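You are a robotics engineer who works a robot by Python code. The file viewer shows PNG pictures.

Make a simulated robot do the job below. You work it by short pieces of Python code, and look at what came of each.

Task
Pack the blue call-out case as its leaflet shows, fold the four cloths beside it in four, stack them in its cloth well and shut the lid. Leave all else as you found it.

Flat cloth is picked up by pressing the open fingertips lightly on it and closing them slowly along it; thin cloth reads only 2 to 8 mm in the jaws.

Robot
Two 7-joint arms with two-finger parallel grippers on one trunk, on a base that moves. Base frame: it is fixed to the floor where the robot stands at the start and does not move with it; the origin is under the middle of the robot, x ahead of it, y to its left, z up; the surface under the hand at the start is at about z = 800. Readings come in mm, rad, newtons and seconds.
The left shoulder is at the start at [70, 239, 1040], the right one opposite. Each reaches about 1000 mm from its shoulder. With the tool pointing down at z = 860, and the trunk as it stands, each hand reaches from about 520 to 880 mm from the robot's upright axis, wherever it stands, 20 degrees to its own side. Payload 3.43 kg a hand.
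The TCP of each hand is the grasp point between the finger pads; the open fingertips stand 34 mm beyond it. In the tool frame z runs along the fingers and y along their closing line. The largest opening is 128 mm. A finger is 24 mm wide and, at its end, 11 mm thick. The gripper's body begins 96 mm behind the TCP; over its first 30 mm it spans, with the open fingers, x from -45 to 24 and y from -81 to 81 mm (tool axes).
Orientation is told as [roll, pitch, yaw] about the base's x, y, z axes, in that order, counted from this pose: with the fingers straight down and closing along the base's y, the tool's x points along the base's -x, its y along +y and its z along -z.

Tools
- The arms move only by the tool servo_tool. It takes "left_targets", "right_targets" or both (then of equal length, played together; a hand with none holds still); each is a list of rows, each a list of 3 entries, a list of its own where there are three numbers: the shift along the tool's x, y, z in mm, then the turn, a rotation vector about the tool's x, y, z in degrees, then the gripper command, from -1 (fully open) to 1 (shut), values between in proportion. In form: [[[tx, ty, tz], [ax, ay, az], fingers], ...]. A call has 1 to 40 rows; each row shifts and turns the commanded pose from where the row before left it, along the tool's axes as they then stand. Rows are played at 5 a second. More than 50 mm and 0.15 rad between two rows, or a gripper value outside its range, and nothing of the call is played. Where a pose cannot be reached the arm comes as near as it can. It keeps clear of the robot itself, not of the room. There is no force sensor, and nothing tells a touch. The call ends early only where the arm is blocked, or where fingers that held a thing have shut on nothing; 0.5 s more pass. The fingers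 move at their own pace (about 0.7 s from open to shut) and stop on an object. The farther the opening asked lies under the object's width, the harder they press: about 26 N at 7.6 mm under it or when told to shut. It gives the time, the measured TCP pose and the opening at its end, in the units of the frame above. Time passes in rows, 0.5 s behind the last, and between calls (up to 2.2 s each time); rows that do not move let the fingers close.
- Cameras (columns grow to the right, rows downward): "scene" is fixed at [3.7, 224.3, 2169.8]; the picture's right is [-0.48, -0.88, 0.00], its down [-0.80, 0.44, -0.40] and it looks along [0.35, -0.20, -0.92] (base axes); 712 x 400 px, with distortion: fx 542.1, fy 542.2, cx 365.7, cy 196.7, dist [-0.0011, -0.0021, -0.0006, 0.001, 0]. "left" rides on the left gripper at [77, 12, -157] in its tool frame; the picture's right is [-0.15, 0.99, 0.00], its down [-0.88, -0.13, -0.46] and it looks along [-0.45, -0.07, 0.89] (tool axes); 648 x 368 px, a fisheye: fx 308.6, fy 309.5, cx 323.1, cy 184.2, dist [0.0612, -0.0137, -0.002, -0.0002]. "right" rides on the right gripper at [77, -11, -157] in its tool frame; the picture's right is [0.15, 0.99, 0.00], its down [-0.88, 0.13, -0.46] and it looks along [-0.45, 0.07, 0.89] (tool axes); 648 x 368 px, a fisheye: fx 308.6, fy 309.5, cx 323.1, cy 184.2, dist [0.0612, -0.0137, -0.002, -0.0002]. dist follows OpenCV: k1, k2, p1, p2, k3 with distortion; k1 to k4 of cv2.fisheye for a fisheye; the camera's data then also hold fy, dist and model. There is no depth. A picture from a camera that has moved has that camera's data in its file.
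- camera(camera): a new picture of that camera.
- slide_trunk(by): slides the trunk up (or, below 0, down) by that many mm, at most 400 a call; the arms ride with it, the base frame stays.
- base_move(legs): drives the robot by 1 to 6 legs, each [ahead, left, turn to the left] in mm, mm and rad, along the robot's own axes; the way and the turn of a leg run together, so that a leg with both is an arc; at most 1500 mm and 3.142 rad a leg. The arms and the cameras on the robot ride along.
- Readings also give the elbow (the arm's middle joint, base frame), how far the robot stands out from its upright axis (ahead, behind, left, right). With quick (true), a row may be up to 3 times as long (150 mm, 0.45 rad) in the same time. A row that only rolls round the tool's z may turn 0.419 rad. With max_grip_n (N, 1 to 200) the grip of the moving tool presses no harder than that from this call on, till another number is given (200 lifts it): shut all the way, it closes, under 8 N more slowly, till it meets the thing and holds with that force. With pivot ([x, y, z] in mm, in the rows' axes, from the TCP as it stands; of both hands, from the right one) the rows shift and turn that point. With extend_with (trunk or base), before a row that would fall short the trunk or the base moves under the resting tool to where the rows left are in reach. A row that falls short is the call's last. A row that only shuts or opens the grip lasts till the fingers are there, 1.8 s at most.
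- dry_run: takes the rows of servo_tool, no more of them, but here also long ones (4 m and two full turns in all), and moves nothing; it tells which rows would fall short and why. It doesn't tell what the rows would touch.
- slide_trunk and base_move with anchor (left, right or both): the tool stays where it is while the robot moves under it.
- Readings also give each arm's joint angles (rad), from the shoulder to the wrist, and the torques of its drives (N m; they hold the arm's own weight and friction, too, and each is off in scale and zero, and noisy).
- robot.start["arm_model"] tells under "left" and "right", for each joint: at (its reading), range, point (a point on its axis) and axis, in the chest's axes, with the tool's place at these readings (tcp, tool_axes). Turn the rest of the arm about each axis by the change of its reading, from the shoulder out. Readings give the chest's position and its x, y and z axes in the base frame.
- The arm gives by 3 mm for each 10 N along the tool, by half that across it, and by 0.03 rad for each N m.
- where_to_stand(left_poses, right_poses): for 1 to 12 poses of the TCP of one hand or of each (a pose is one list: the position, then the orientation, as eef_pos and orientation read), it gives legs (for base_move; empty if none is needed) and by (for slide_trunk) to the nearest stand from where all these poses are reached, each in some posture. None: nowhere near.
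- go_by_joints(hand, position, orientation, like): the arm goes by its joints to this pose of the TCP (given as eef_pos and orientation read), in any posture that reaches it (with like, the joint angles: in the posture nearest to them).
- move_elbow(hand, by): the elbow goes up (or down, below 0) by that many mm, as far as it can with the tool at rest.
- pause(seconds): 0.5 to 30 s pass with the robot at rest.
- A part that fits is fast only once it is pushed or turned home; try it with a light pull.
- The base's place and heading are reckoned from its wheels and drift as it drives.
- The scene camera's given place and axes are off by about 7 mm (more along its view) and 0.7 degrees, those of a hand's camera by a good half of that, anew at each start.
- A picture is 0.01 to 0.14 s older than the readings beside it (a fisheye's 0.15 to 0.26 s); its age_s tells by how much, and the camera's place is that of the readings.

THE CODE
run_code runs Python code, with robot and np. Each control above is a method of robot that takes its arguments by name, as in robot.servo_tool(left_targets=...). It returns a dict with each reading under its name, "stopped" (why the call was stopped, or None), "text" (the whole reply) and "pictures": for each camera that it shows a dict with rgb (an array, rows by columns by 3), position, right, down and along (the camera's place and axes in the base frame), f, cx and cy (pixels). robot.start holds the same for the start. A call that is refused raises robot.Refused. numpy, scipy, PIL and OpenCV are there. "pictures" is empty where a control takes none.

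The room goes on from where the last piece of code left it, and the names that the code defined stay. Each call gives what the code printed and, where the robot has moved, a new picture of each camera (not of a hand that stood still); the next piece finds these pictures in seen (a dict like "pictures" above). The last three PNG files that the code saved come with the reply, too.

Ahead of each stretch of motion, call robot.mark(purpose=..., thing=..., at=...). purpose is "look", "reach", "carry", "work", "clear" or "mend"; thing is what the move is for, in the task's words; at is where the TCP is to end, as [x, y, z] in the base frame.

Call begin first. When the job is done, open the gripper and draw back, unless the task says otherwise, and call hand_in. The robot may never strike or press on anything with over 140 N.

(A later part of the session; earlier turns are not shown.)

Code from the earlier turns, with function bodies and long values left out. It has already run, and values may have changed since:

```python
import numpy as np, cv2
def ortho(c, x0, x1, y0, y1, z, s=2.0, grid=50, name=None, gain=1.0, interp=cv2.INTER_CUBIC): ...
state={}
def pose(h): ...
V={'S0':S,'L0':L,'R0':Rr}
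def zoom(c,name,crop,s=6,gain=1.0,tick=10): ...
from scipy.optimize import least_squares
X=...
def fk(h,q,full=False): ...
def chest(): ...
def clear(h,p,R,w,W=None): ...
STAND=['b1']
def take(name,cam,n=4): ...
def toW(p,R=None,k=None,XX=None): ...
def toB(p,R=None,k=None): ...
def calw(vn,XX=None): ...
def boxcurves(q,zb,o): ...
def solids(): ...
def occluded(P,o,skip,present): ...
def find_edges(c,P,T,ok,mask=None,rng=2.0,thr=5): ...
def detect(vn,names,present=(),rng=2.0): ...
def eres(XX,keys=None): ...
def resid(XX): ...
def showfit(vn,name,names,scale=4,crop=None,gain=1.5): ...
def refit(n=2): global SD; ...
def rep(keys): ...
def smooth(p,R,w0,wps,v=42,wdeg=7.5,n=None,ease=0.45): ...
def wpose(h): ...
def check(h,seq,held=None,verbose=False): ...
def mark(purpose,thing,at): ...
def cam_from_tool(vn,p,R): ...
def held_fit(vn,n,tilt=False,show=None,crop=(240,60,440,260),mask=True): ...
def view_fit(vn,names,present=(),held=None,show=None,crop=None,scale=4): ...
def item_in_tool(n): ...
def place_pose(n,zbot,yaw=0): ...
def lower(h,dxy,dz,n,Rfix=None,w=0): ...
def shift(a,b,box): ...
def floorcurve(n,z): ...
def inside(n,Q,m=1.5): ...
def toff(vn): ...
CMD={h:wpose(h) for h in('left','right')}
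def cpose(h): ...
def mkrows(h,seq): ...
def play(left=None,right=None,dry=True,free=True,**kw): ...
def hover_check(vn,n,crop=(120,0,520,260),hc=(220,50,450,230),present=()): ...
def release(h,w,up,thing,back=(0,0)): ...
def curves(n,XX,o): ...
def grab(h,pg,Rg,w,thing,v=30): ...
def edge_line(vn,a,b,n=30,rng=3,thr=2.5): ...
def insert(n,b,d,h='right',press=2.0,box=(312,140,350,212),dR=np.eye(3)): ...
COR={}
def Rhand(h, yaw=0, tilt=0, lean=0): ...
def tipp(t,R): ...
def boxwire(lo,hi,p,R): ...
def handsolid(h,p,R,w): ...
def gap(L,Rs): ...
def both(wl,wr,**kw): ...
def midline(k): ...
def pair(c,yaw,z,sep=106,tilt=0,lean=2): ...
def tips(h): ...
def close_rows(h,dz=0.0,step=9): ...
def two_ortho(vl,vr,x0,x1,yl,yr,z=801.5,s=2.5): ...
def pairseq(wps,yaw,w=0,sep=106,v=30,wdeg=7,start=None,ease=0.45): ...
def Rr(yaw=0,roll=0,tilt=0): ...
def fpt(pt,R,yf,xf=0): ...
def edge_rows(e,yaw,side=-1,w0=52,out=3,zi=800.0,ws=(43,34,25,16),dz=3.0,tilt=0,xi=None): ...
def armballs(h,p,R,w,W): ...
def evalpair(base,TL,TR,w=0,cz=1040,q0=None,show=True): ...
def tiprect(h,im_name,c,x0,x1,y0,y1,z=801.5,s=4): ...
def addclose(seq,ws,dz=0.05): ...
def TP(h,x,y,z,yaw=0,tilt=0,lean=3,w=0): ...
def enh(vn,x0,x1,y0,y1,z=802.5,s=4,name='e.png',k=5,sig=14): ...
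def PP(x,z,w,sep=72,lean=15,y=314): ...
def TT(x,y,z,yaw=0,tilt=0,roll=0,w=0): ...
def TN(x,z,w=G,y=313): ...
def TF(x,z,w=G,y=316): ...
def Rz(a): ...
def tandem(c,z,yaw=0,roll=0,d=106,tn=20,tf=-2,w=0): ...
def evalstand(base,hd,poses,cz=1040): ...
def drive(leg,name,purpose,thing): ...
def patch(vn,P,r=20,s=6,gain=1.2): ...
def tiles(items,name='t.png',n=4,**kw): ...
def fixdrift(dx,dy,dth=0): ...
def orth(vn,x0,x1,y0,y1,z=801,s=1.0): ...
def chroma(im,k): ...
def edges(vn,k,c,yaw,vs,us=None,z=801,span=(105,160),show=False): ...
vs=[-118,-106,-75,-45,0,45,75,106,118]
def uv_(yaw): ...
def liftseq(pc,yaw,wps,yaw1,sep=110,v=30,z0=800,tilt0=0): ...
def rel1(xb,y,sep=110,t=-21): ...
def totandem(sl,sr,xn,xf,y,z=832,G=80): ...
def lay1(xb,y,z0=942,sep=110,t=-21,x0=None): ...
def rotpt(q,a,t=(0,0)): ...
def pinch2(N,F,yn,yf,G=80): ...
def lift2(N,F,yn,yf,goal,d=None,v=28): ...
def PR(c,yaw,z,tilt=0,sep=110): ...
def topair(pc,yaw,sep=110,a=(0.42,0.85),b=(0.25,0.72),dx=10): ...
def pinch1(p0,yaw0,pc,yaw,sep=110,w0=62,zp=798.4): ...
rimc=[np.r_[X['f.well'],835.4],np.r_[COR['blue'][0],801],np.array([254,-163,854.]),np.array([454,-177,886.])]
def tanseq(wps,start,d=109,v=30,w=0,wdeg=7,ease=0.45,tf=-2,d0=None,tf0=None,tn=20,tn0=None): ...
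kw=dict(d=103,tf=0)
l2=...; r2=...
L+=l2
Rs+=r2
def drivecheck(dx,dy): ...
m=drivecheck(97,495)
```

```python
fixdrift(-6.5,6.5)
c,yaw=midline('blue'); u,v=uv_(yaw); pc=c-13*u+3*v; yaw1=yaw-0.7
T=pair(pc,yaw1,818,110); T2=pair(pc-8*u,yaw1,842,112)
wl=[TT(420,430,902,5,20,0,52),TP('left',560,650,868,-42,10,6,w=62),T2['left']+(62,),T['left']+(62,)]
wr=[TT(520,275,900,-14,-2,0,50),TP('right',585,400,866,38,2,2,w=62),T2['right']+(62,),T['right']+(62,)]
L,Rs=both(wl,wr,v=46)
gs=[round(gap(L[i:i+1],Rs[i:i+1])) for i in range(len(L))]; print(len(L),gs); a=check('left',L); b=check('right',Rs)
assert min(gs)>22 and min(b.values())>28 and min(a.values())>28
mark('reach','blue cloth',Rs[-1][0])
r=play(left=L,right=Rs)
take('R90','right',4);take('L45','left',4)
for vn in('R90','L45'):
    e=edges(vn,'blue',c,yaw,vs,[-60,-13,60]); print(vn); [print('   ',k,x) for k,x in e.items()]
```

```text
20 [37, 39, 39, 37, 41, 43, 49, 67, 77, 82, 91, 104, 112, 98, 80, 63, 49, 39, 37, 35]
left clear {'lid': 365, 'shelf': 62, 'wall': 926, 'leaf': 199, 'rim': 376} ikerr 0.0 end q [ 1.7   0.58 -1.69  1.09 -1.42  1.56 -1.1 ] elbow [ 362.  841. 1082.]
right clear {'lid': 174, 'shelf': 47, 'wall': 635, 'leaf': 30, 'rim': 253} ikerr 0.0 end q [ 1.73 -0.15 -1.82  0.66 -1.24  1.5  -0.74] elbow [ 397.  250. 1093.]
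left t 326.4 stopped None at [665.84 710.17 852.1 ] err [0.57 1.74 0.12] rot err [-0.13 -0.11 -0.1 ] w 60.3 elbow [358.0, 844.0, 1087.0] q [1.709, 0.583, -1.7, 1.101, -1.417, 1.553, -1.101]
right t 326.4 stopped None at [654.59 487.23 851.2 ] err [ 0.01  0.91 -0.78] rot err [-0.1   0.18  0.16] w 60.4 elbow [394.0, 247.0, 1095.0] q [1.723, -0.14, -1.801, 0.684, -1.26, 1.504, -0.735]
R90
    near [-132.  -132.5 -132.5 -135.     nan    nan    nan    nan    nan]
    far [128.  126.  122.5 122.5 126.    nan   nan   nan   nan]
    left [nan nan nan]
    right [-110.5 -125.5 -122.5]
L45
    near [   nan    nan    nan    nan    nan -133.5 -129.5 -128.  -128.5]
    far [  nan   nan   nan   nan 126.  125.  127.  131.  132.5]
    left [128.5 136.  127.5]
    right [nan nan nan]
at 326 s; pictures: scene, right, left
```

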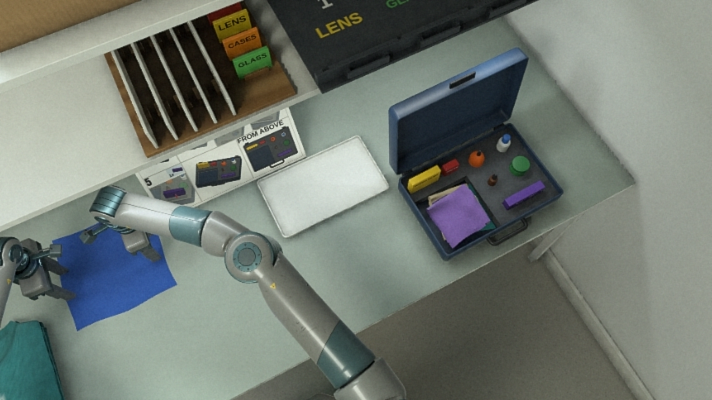

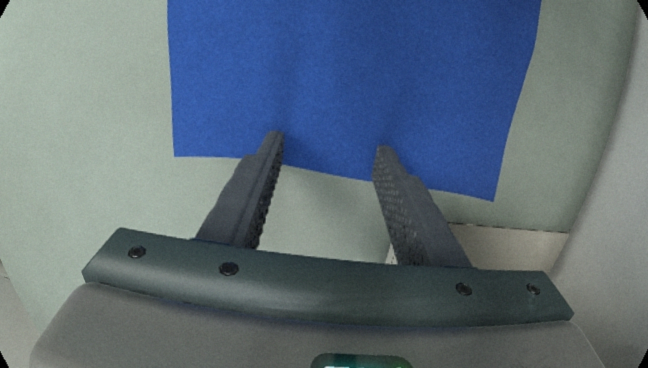

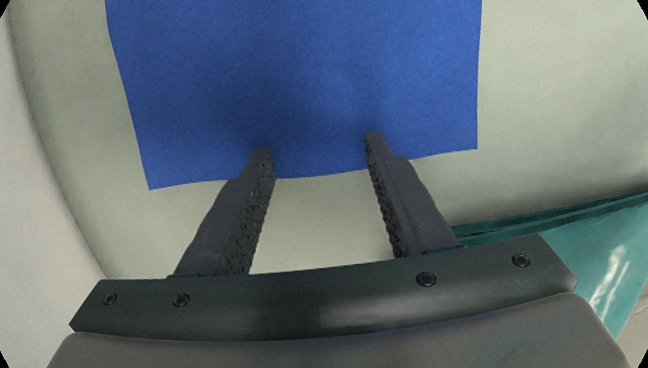

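```python
p0=pc.copy(); y0_=yaw1; pc=c-13.7*u+5.2*v; yaw1=yaw-1.3
L,Rs=pinch1(p0,y0_,pc,yaw1)
mark('reach','blue cloth',Rs[-1][0])
r=play(left=L,right=Rs,free=False)
take('R91','right',4);take('L46','left',4)
for vn in('R91','L46'):
    e=edges(vn,'blue',pc,yaw1,[-115,-106,-75,-45,0,45,75,106,115],span=(70,138)); print(vn); [print('   ',k,x) for k,x in e.items()]
print((tips('left')[:2]-pc)@u,(tips('right')[:2]-pc)@u)
```

```text
left t 334.6 stopped None at [665.74 711.07 835.3 ] err [-0.07  0.47  2.32] rot err [-0.01  0.   -0.02] w 5.8 elbow [359.0, 843.0, 1077.0] q [1.682, 0.581, -1.702, 1.098, -1.428, 1.534, -1.112]
right t 334.6 stopped None at [651.78 489.02 835.4 ] err [-1.01  0.41  2.42] rot err [-0.23 -0.1   0.18] w 2.1 elbow [395.0, 245.0, 1087.0] q [1.703, -0.136, -1.81, 0.707, -1.274, 1.478, -0.707]
R91
    near [ -95.   -95.5  -97.5 -101.5    nan    nan    nan    nan    nan]
    far [128.  126.5 121.5 120.5 121.5   nan   nan   nan   nan]
L46
    near [   nan    nan    nan    nan    nan -101.   -98.   -98.5  -99.5]
    far [  nan   nan   nan   nan 121.5 119.  119.5 122.5 123.5]
2.4040829262704797 -3.4601132343114074
at 335 s; pictures: scene, right, left
```

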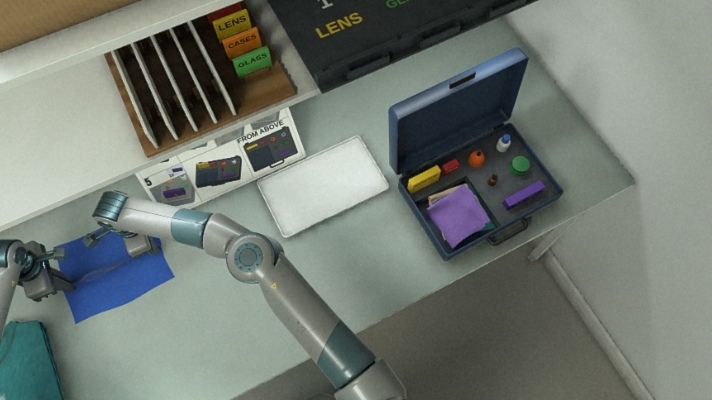

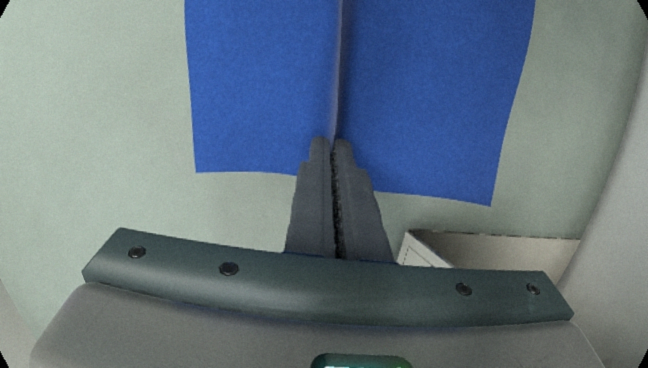

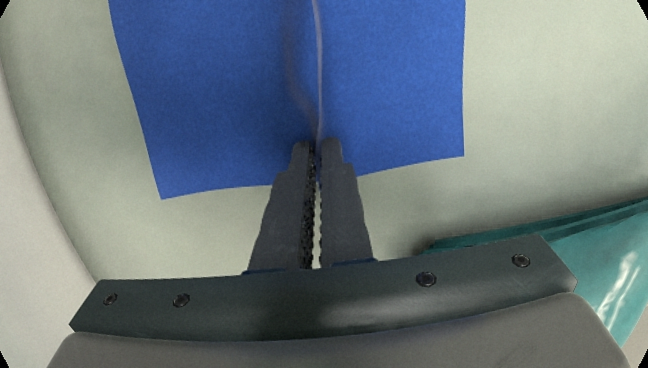

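```python
T=pair(pc,yaw1,801,110)
L,Rs=liftseq(pc,yaw1,[(pc[0]-3,pc[1],832,4),(pc[0]-26,pc[1]-2,888,15),(565,590,934,17),(470,578,942,6),(396,570,942,0)],0,z0=801,v=34)
L=[T['left']+(0,)]+L;Rs=[T['right']+(0,)]+Rs
print(len(L),gap(L,Rs)); a=check('left',L); b=check('right',Rs)
assert min(b.values())>28 and min(a.values())>28
mark('work','blue cloth',Rs[-1][0])
r=play(left=L,right=Rs)
assert r['stopped'] is None and 1<r['left_width']<14 and 1<r['right_width']<14
bw=toW(np.array(state['chest position'])); print(bw)
leg=[-184-bw[0],-92-bw[1],0]; m=drivecheck(*leg[:2]); print(leg,m)
take('S41','scene')
```

```text
13 35.10322902354923
left clear {'lid': 759, 'shelf': 42, 'wall': 999, 'leaf': 195, 'rim': 797} ikerr 0.0 end q [ 2.    0.95 -1.61  2.08 -1.19  1.69 -0.41] elbow [ 242.  968. 1151.]
right clear {'lid': 291, 'shelf': 46, 'wall': 805, 'leaf': 48, 'rim': 364} ikerr 0.0 end q [ 2.06  0.21 -1.68  1.8  -1.11  1.43 -0.04] elbow [ 358.  103. 1234.]
left t 338.4 stopped None at [396.25 682.25 976.5 ] err [0.25 1.06 0.52] rot err [-0.12  0.23  0.11] w 2.1 elbow [236.0, 967.0, 1153.0] q [2.007, 0.953, -1.614, 2.075, -1.183, 1.688, -0.414]
right t 338.4 stopped None at [395.99 459.94 975.9 ] err [-0.01  1.13 -0.08] rot err [-0.11  0.   -0.19] w 2.1 elbow [350.0, 104.0, 1243.0] q [2.082, 0.199, -1.707, 1.799, -1.089, 1.405, -0.042]
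[ -90.44  414.09 1038.2 ]
[np.float64(-93.56212777524414), np.float64(-506.09478212209495), 0] {'llid': 331, 'lshelf': 154, 'lwall': 833, 'lleaf': 361, 'lrim': 336, 'rlid': 174, 'rshelf': 155, 'rwall': 302, 'rleaf': 332, 'rrim': 136}
at 339 s; pictures: scene, right, left
```

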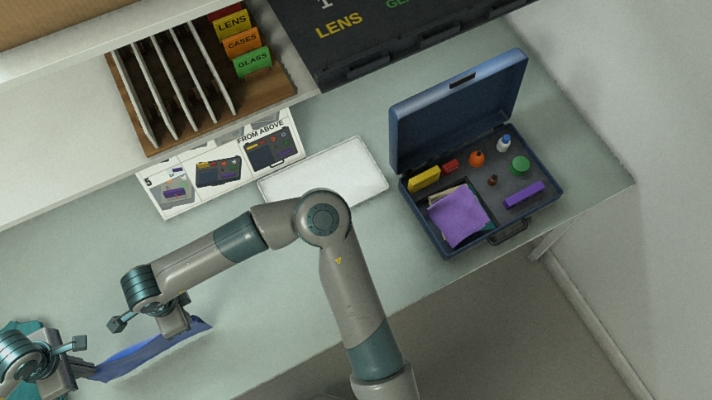

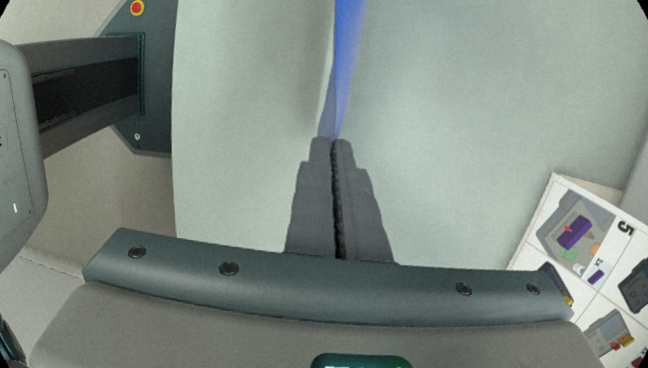

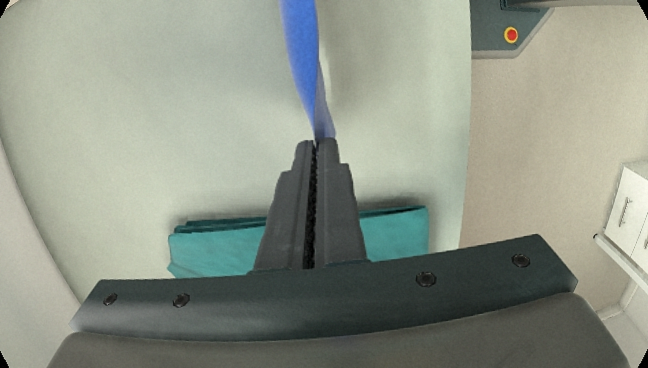

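```python
r=drive([-96,-490,0],'b6','carry','blue cloth')
take('R92','right',4);take('L47','left',4);take('S42','scene')
tc=[np.array([510,177,812.]),np.array([510,-148,812.]),np.array([254,-163,854.]),np.array([454,-177,886.])]
tiles([(v_,P) for v_ in('R92','R70') for P in tc]+[(v_,P) for v_ in('L47','L25') for P in tc])
```

```text
None 341.9 [-193.3, -95.8, -0.013] [-188.6, -89.9, 1038.2]
left [296.82 187.97 975.9 ] [296.72 186.67 941.92] [-0.06 -0.06  0.05] 2.1 [2.007, 0.953, -1.614, 2.073, -1.183, 1.688, -0.415]
right [295.77 -34.24 975.5 ] [295.77 -33.19 941.52] [-0.11  0.    0.16] 2.1 [2.082, 0.197, -1.707, 1.799, -1.089, 1.405, -0.042]
at 343 s; pictures: scene, right, left, t.png
```

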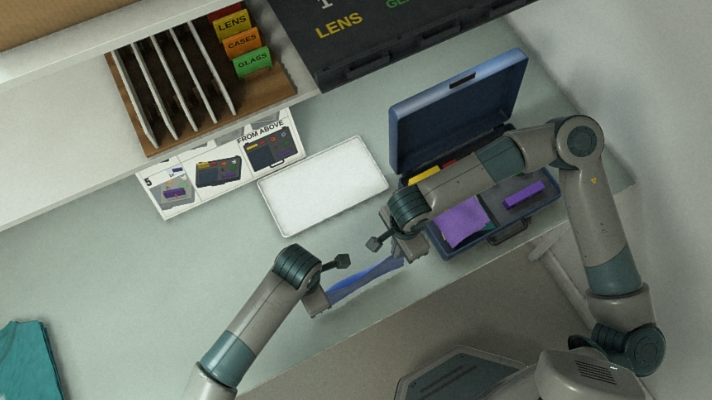

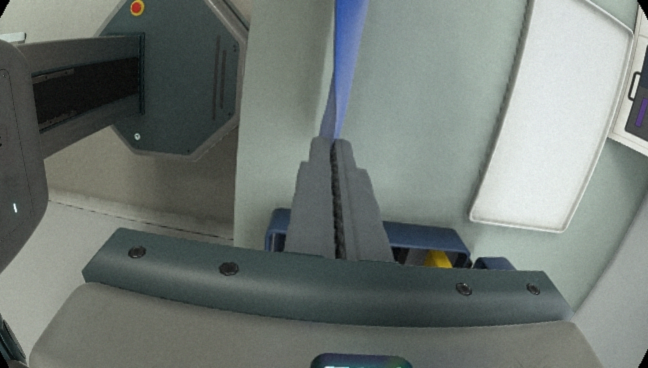

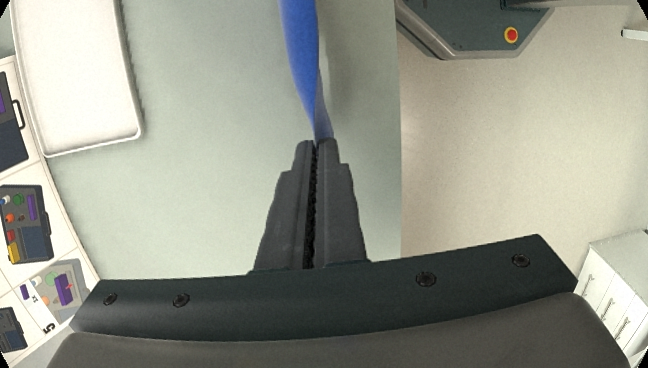

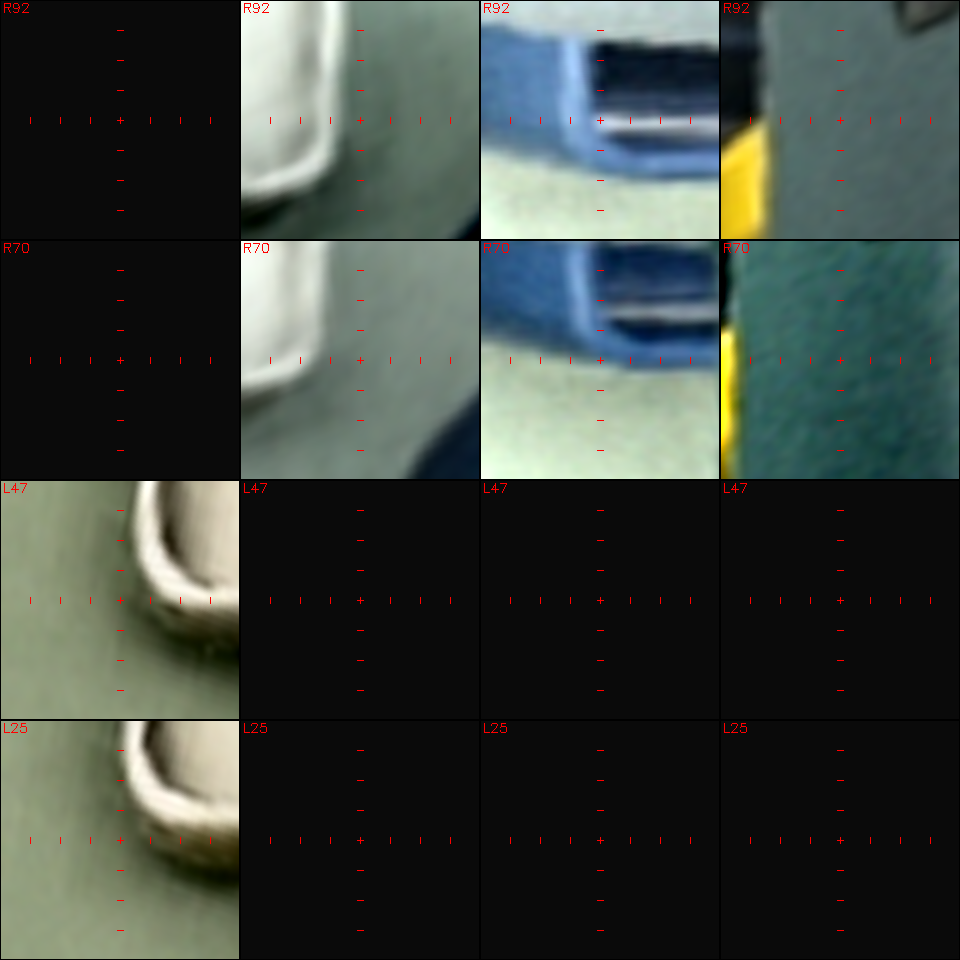

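```python
def fixpairs(pairs):
    B=np.array([toB(np.r_[o,800.])[:2] for o,t in pairs]); Tt=np.array([t for o,t in pairs],float); k=STAND[0]
    def f(e):
        XX=dict(X); XX[k]=e; return (np.array([toW(np.r_[b,800.],None,k,XX)[:2] for b in B])-Tt).ravel()
    s=least_squares(f,X[k]); print('drift',X[k],'->',s.x,s.fun.round(1)); X[k]=s.x
    for h in('left','right'): CMD[h]=wpose(h)
fixpairs([((506,175),(510,177)),((502.3,-150.2),(510,-148)),((245.7,-162),(254,-163))])
cc=(tips('left')+tips('right'))/2; print(tips('left'),tips('right'))
Y=float(round(cc[1]))
L,Rs=lay1(293,Y,x0=cc[0]); l2,r2=rel1(293,Y); l3,r3=totandem(l2[-1],r2[-1],326,442,Y-1,z=824)
LL=L+l2+l3;RR_=Rs+r2+r3
gs=[round(gap(LL[i:i+1],RR_[i:i+1])) for i in range(len(LL))]; print(Y,len(LL),min(gs)); check('left',LL); m=check('right',RR_)
assert min(gs)>20 and m['lid']>25
mark('work','blue cloth',(Rs+r2)[-1][0])
r=play(left=L+l2,right=Rs+r2)
mark('reach','blue cloth',r3[-1][0])
r=play(left=l3,right=r3)
take('R93','right',6);take('L48','left',8)
ortho(calw('L48'),280,480,-70,230,801.3,s=3.4,grid=25,name='o1.png',gain=1.5)
ortho(calw('R93'),280,480,-70,230,802,s=3.4,grid=25,name='o2.png',gain=1.5)
```

```text
drift [-2.13 13.24  0.22] -> [ 5.03 14.67  0.91] [-0.   0.1  0.2 -0.1 -0.2 -0. ]
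[300.59 186.26 941.92] [302.3  -33.6  941.52]
76.0 30 35
left clear {'lid': 254, 'shelf': 120, 'wall': 751, 'leaf': 192, 'rim': 179} ikerr 0.0 end q [ 1.8   0.72 -1.7   2.37 -1.79  1.5  -1.48] elbow [ 225.  401. 1108.]
right clear {'lid': 25, 'shelf': 87, 'wall': 313, 'leaf': 194, 'rim': 102} ikerr 0.0 end q [ 1.74 -0.15 -1.69  1.06 -1.32  1.54 -1.94] elbow [ 292. -239. 1103.]
Traceback (most recent call last):
  File "code162", line 13, in <module>
    assert min(gs)>20 and m['lid']>25
           ^^^^^^^^^^^^^^^^^^^^^^^^^^
AssertionError
at 343 s; pictures: none, as the robot has not moved
```

```python
Y=83.
def lay1(xb,y,z0=942,sep=110,t=-21,st=None):
    return pairseq([((xb+22,y),924,-2),((xb+68,y),877,t*0.45),((xb+116,y),831,t*0.85),((xb+143,y),811,t)],0,sep=sep,start=(st,z0,0),v=26)
L,Rs=lay1(290,Y,st=tuple(cc[:2]+[0,2])); l2,r2=rel1(290,Y); l3,r3=totandem(l2[-1],r2[-1],323,439,Y-1,z=824)
LL=L+l2+l3;RR_=Rs+r2+r3
gs=[round(gap(LL[i:i+1],RR_[i:i+1])) for i in range(len(LL))]; print(Y,len(LL),min(gs)); check('left',LL); m=check('right',RR_)
assert min(gs)>20 and m['lid']>27
mark('work','blue cloth',(Rs+r2)[-1][0])
r=play(left=L+l2,right=Rs+r2)
mark('reach','blue cloth',r3[-1][0])
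r=play(left=l3,right=r3)
take('R93','right',6);take('L48','left',8)
ortho(calw('L48'),280,480,-70,230,801.3,s=3.4,grid=25,name='o1.png',gain=1.5)
ortho(calw('R93'),280,480,-70,230,802,s=3.4,grid=25,name='o2.png',gain=1.5)
```

```text
83.0 30 35
left clear {'lid': 261, 'shelf': 122, 'wall': 758, 'leaf': 195, 'rim': 186} ikerr 0.0 end q [ 1.8   0.74 -1.7   2.38 -1.79  1.5  -1.49] elbow [ 220.  408. 1106.]
right clear {'lid': 30, 'shelf': 89, 'wall': 319, 'leaf': 196, 'rim': 106} ikerr 0.0 end q [ 1.74 -0.17 -1.69  1.05 -1.32  1.54 -1.94] elbow [ 291. -233. 1103.]
left t 346.1 stopped None at [470.22 192.74 860.3 ] err [ 0.02 -1.44  0.89] rot err [ 0.08 -0.14  0.05] w 36.1 elbow [234.0, 384.0, 1095.0] q [1.745, 0.677, -1.714, 1.401, -1.29, 1.674, -0.846]
right t 346.1 stopped None at [470.55 -29.98 859.6 ] err [ 0.36 -1.79  0.19] rot err [ 0.15 -0.02 -0.11] w 36.1 elbow [295.0, -321.0, 1121.0] q [1.784, 0.03, -1.815, 1.084, -1.1, 1.529, -0.565]
left t 350.0 stopped None at [311.06  81.6  856.7 ] err [-0.31 -0.4   0.75] rot err [ 0.11  0.   -0.14] w 79.0 elbow [216.0, 406.0, 1110.0] q [1.796, 0.74, -1.696, 2.386, -1.789, 1.497, -1.485]
right t 350.0 stopped None at [440.09  80.75 857.8 ] err [-0.1  -1.25 -0.18] rot err [ 0.11 -0.22 -0.3 ] w 81.1 elbow [287.0, -237.0, 1103.0] q [1.735, -0.164, -1.681, 1.059, -1.335, 1.539, -1.927]
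at 350 s; pictures: scene, right, left, o1.png, o2.png
```

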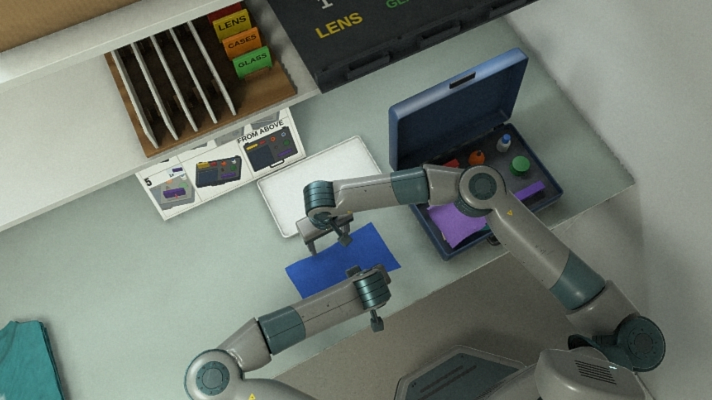

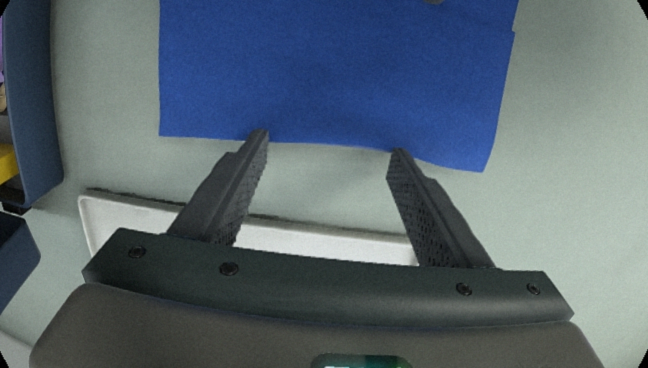

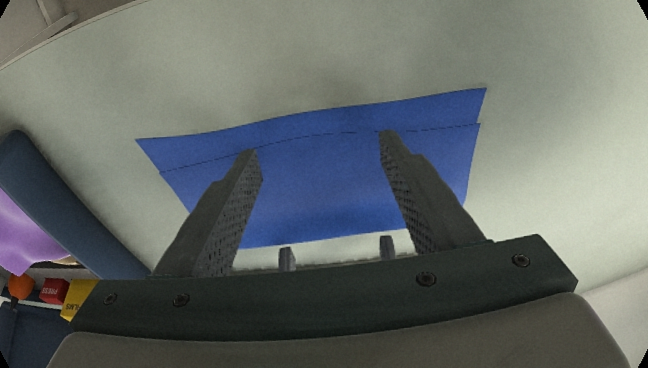

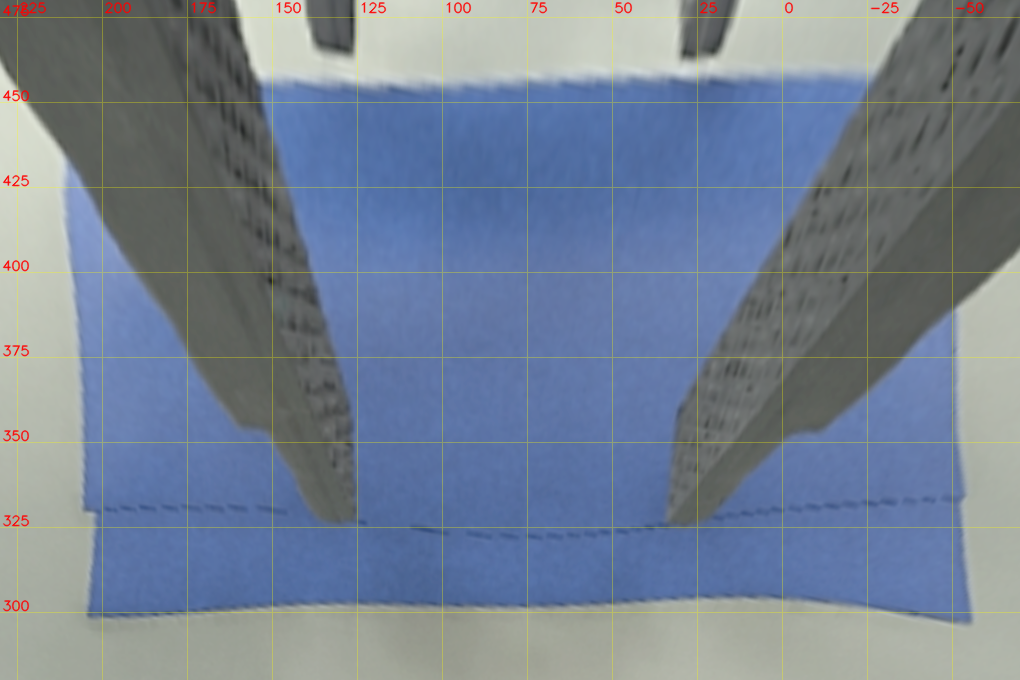

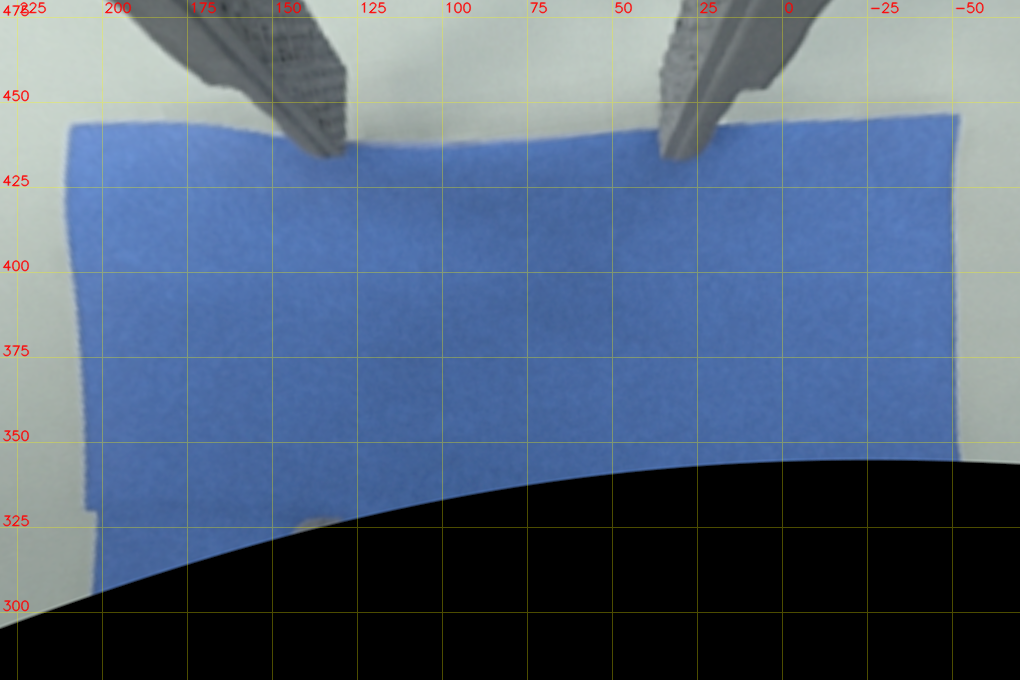

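```python
ps=[((335,816,100),(443,822)),((346,809,118),(446,820)),((347,805.2,120),(446,819)),((343,805.2,120),(444,818)),((337,805.2,120),(441,817)),((332.5,805.2,120),(439,816)),((331,811,116),(436,816)),((324,814,96),(431,816)),((319,814,80),(427,816))]
L=[TT(a[0],77,a[1],0,22 if i<7 else 20,0,a[2]) for i,(a,b) in enumerate(ps)];Rs=[TT(b[0],79,b[1],0,-2,0,80) for a,b in ps]
gs=[round(gap(L[i:i+1],Rs[i:i+1])) for i in range(len(L))]; print(len(L),gs); check('left',L)
assert min(gs)>17
mark('work','blue cloth',L[-1][0])
r=play(left=L,right=Rs)
take('R94','right',6);take('L49','left',8)
ortho(calw('L49'),280,480,-70,230,801.3,s=3.4,grid=25,name='o1.png',gain=1.6)
ortho(calw('R94'),280,480,-70,230,802,s=3.4,grid=25,name='o2.png',gain=1.5)
```

```text
9 [43, 38, 39, 40, 42, 44, 40, 34, 35]
left clear {'lid': 230, 'shelf': 320, 'wall': 751, 'leaf': 309, 'rim': 161} ikerr 0.0 end q [ 1.78  0.72 -1.71  2.4  -1.82  1.5  -1.45] elbow [ 225.  403. 1101.]
left t 352.4 stopped None at [307.13  76.94 846.3 ] err [-0.24 -0.06  0.35] rot err [-0.11  0.12 -0.1 ] w 80.0 elbow [220.0, 401.0, 1106.0] q [1.784, 0.726, -1.714, 2.396, -1.813, 1.487, -1.457]
right t 352.4 stopped None at [428.42  78.97 849.8 ] err [ 0.23 -0.03 -0.18] rot err [-0.   -0.11 -0.01] w 81.1 elbow [289.0, -245.0, 1101.0] q [1.728, -0.147, -1.684, 1.122, -1.342, 1.525, -1.89]
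at 352 s; pictures: scene, right, left, o1.png, o2.png
```

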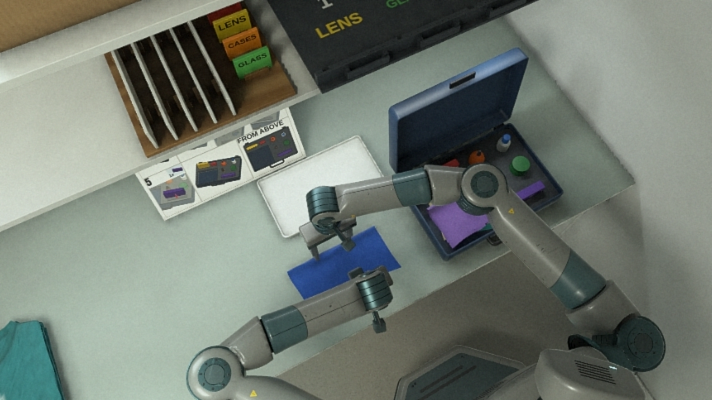

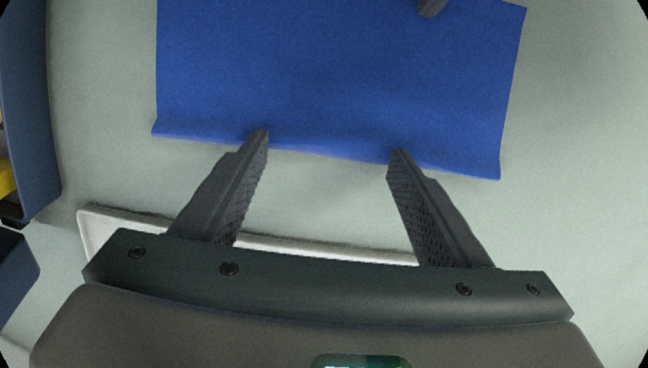

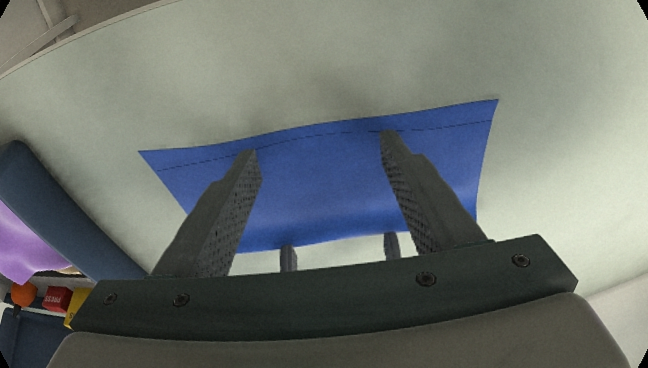

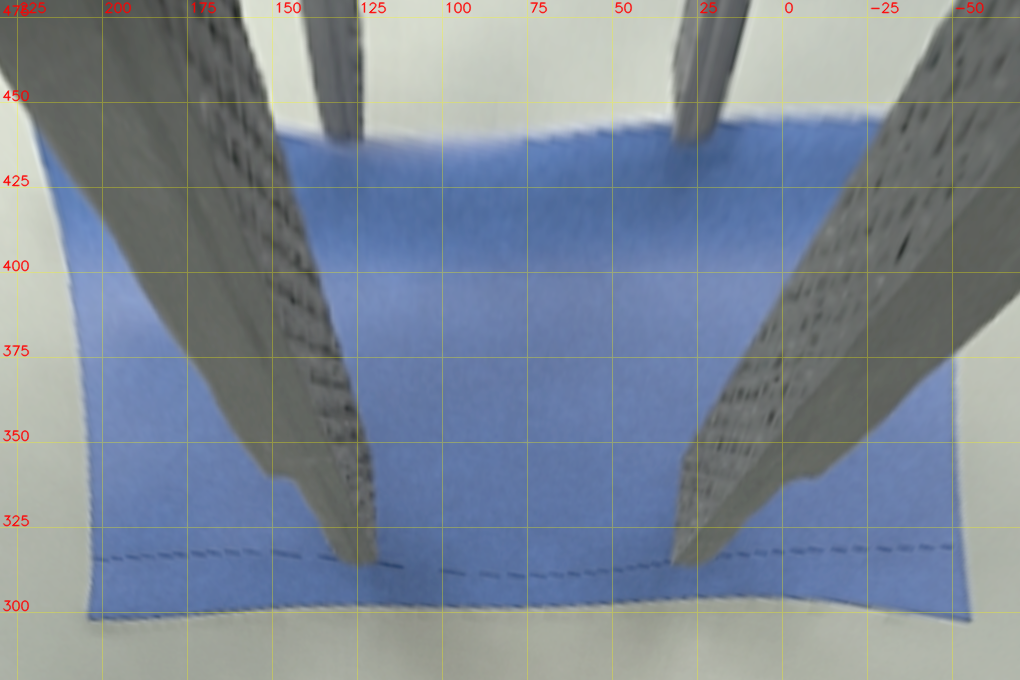

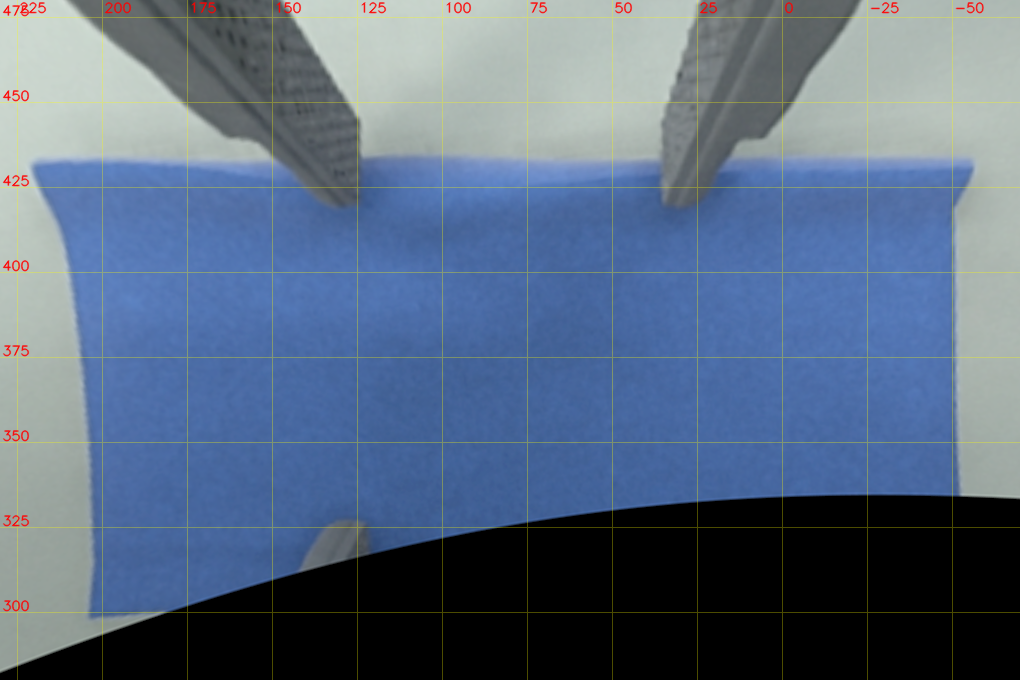

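```python
N=(318.6,75);F=(426,79.5)
L,Rs=pinch2(N,F,1.2,1.0)
mark('work','blue cloth',Rs[-1][0])
r=play(left=L,right=Rs,free=False)
take('R95','right',6);take('L50','left',8)
ortho(calw('L50'),280,480,-70,230,801.3,s=3.4,grid=25,name='o1.png',gain=1.6)
ortho(calw('R95'),280,480,-70,230,802,s=3.4,grid=25,name='o2.png',gain=1.5)
```

```text
left t 356.3 stopped None at [307.37  74.44 837.1 ] err [ 0.65 -0.31  2.6 ] rot err [-0.1  -0.17 -0.1 ] w 15.0 elbow [224.0, 397.0, 1099.0] q [1.763, 0.714, -1.723, 2.396, -1.847, 1.494, -1.421]
right t 356.3 stopped None at [426.51  79.24 835.3 ] err [-0.42 -0.28  2.47] rot err [0.28 0.18 0.01] w 14.5 elbow [291.0, -246.0, 1091.0] q [1.705, -0.145, -1.691, 1.129, -1.354, 1.508, -1.902]
at 356 s; pictures: scene, right, left, o1.png, o2.png
```

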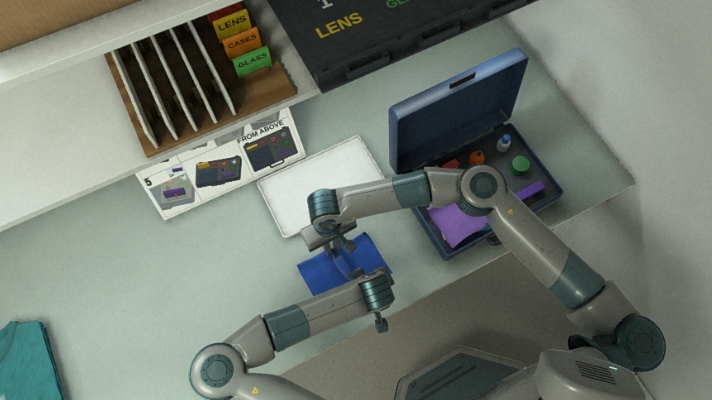

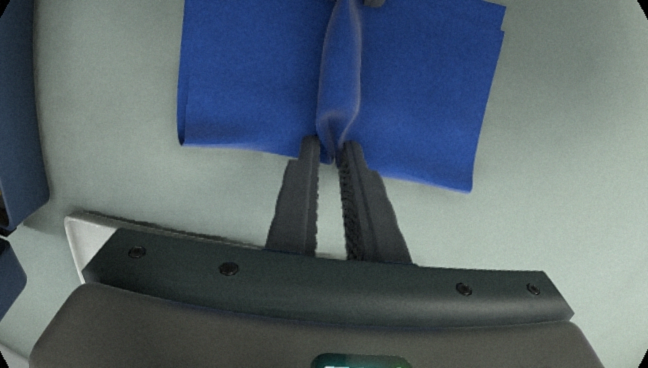

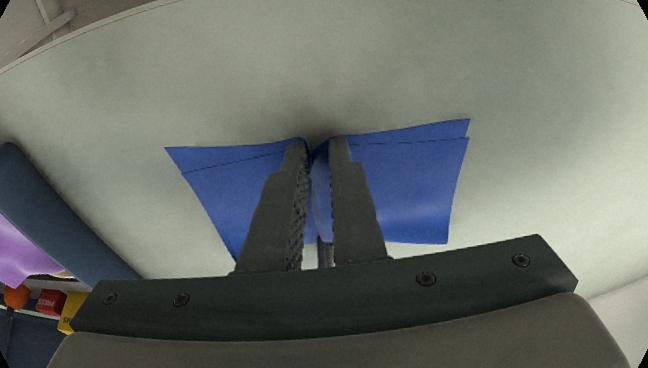

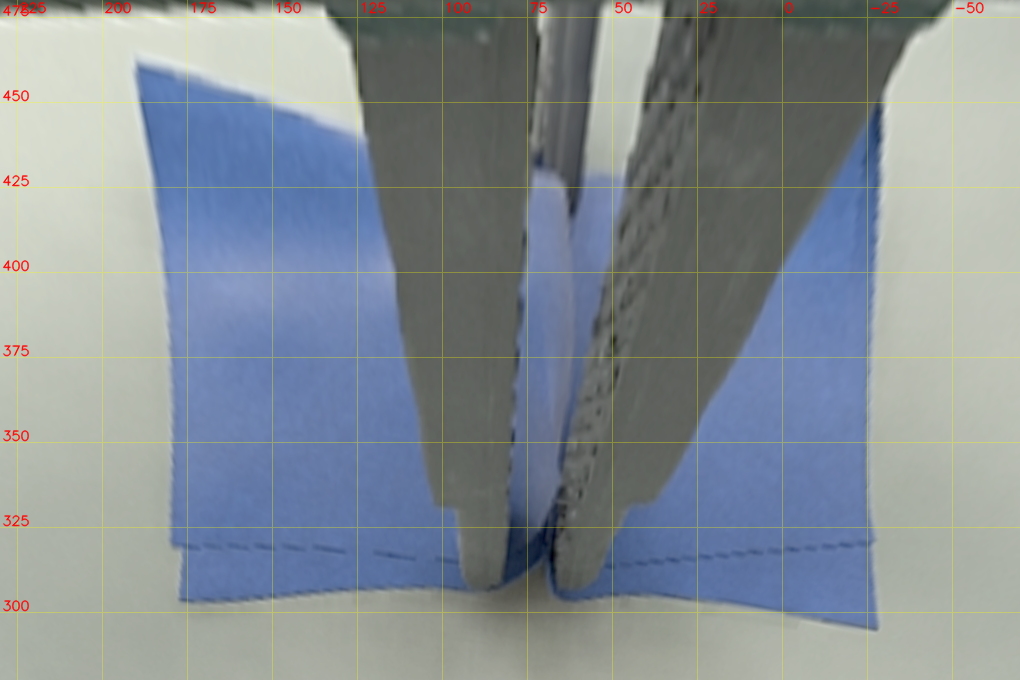

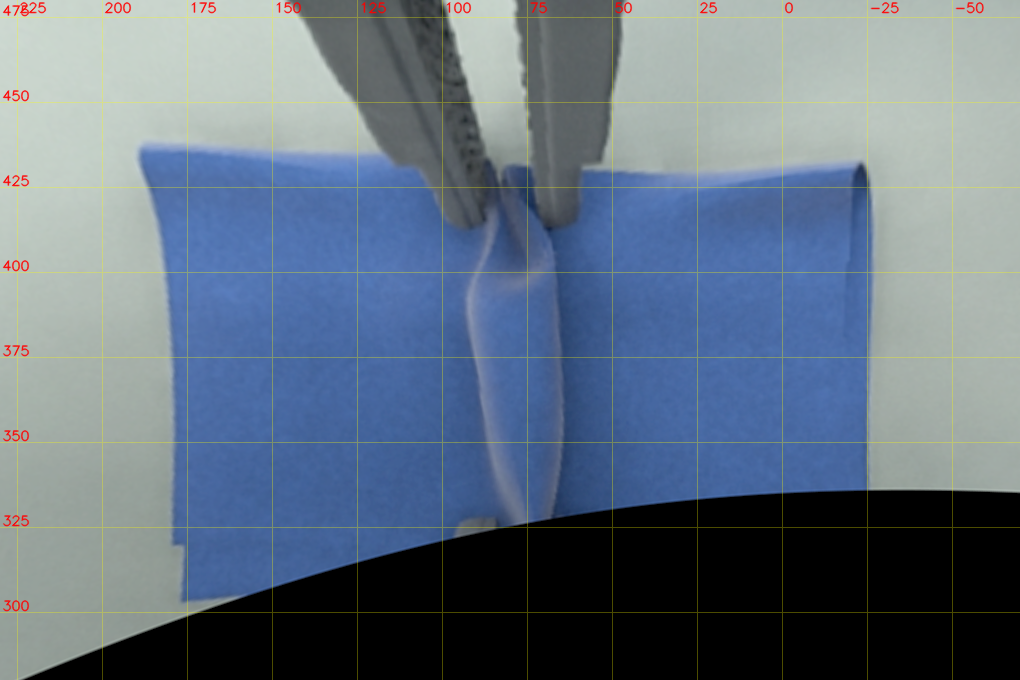

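```python
L,Rs,D=lift2(N,F,1.2,1.0,(348,-70,985),d=105); print(D)
print(len(L),gap(L,Rs)); check('left',L); check('right',Rs)
mark('work','blue cloth',Rs[-1][0])
r=play(left=L,right=Rs)
take('R96','right',4);take('L51','left',4);take('S43','scene')
zoom(V['L51'],'z1.png',(100,40,420,220),s=3.4,gain=1.5);zoom(V['R96'],'z2.png',(100,0,420,180),s=3.4,gain=1.5)
tiles([(v_,P) for v_ in('R96','L51') for P in rimc])
```

```text
105
13 29.410430507540397
left clear {'lid': 232, 'shelf': 286, 'wall': 616, 'leaf': 332, 'rim': 153} ikerr 0.0 end q [ 2.08  0.34 -1.5   2.11 -1.38  1.6  -1.36] elbow [ 247.  254. 1240.]
right clear {'lid': 86, 'shelf': 87, 'wall': 312, 'leaf': 235, 'rim': 153} ikerr 0.0 end q [ 1.95  0.2  -1.55  1.44 -1.18  1.72 -1.87] elbow [ 272. -389. 1196.]
left t 360.1 stopped None at [ 283.87  -70.55 1019.8 ] err [ 0.   -0.55 -0.65] rot err [-0.    0.    0.11] w 4.0 elbow [243.0, 253.0, 1243.0] q [2.08, 0.34, -1.497, 2.122, -1.379, 1.602, -1.349]
right t 360.1 stopped None at [ 401.5   -71.08 1019.5 ] err [-0.19 -1.08  0.52] rot err [-0.11  0.01  0.11] w 3.1 elbow [267.0, -391.0, 1200.0] q [1.957, 0.197, -1.552, 1.436, -1.176, 1.721, -1.869]
at 361 s; pictures: scene, right, left, z1.png, z2.png, t.png
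```

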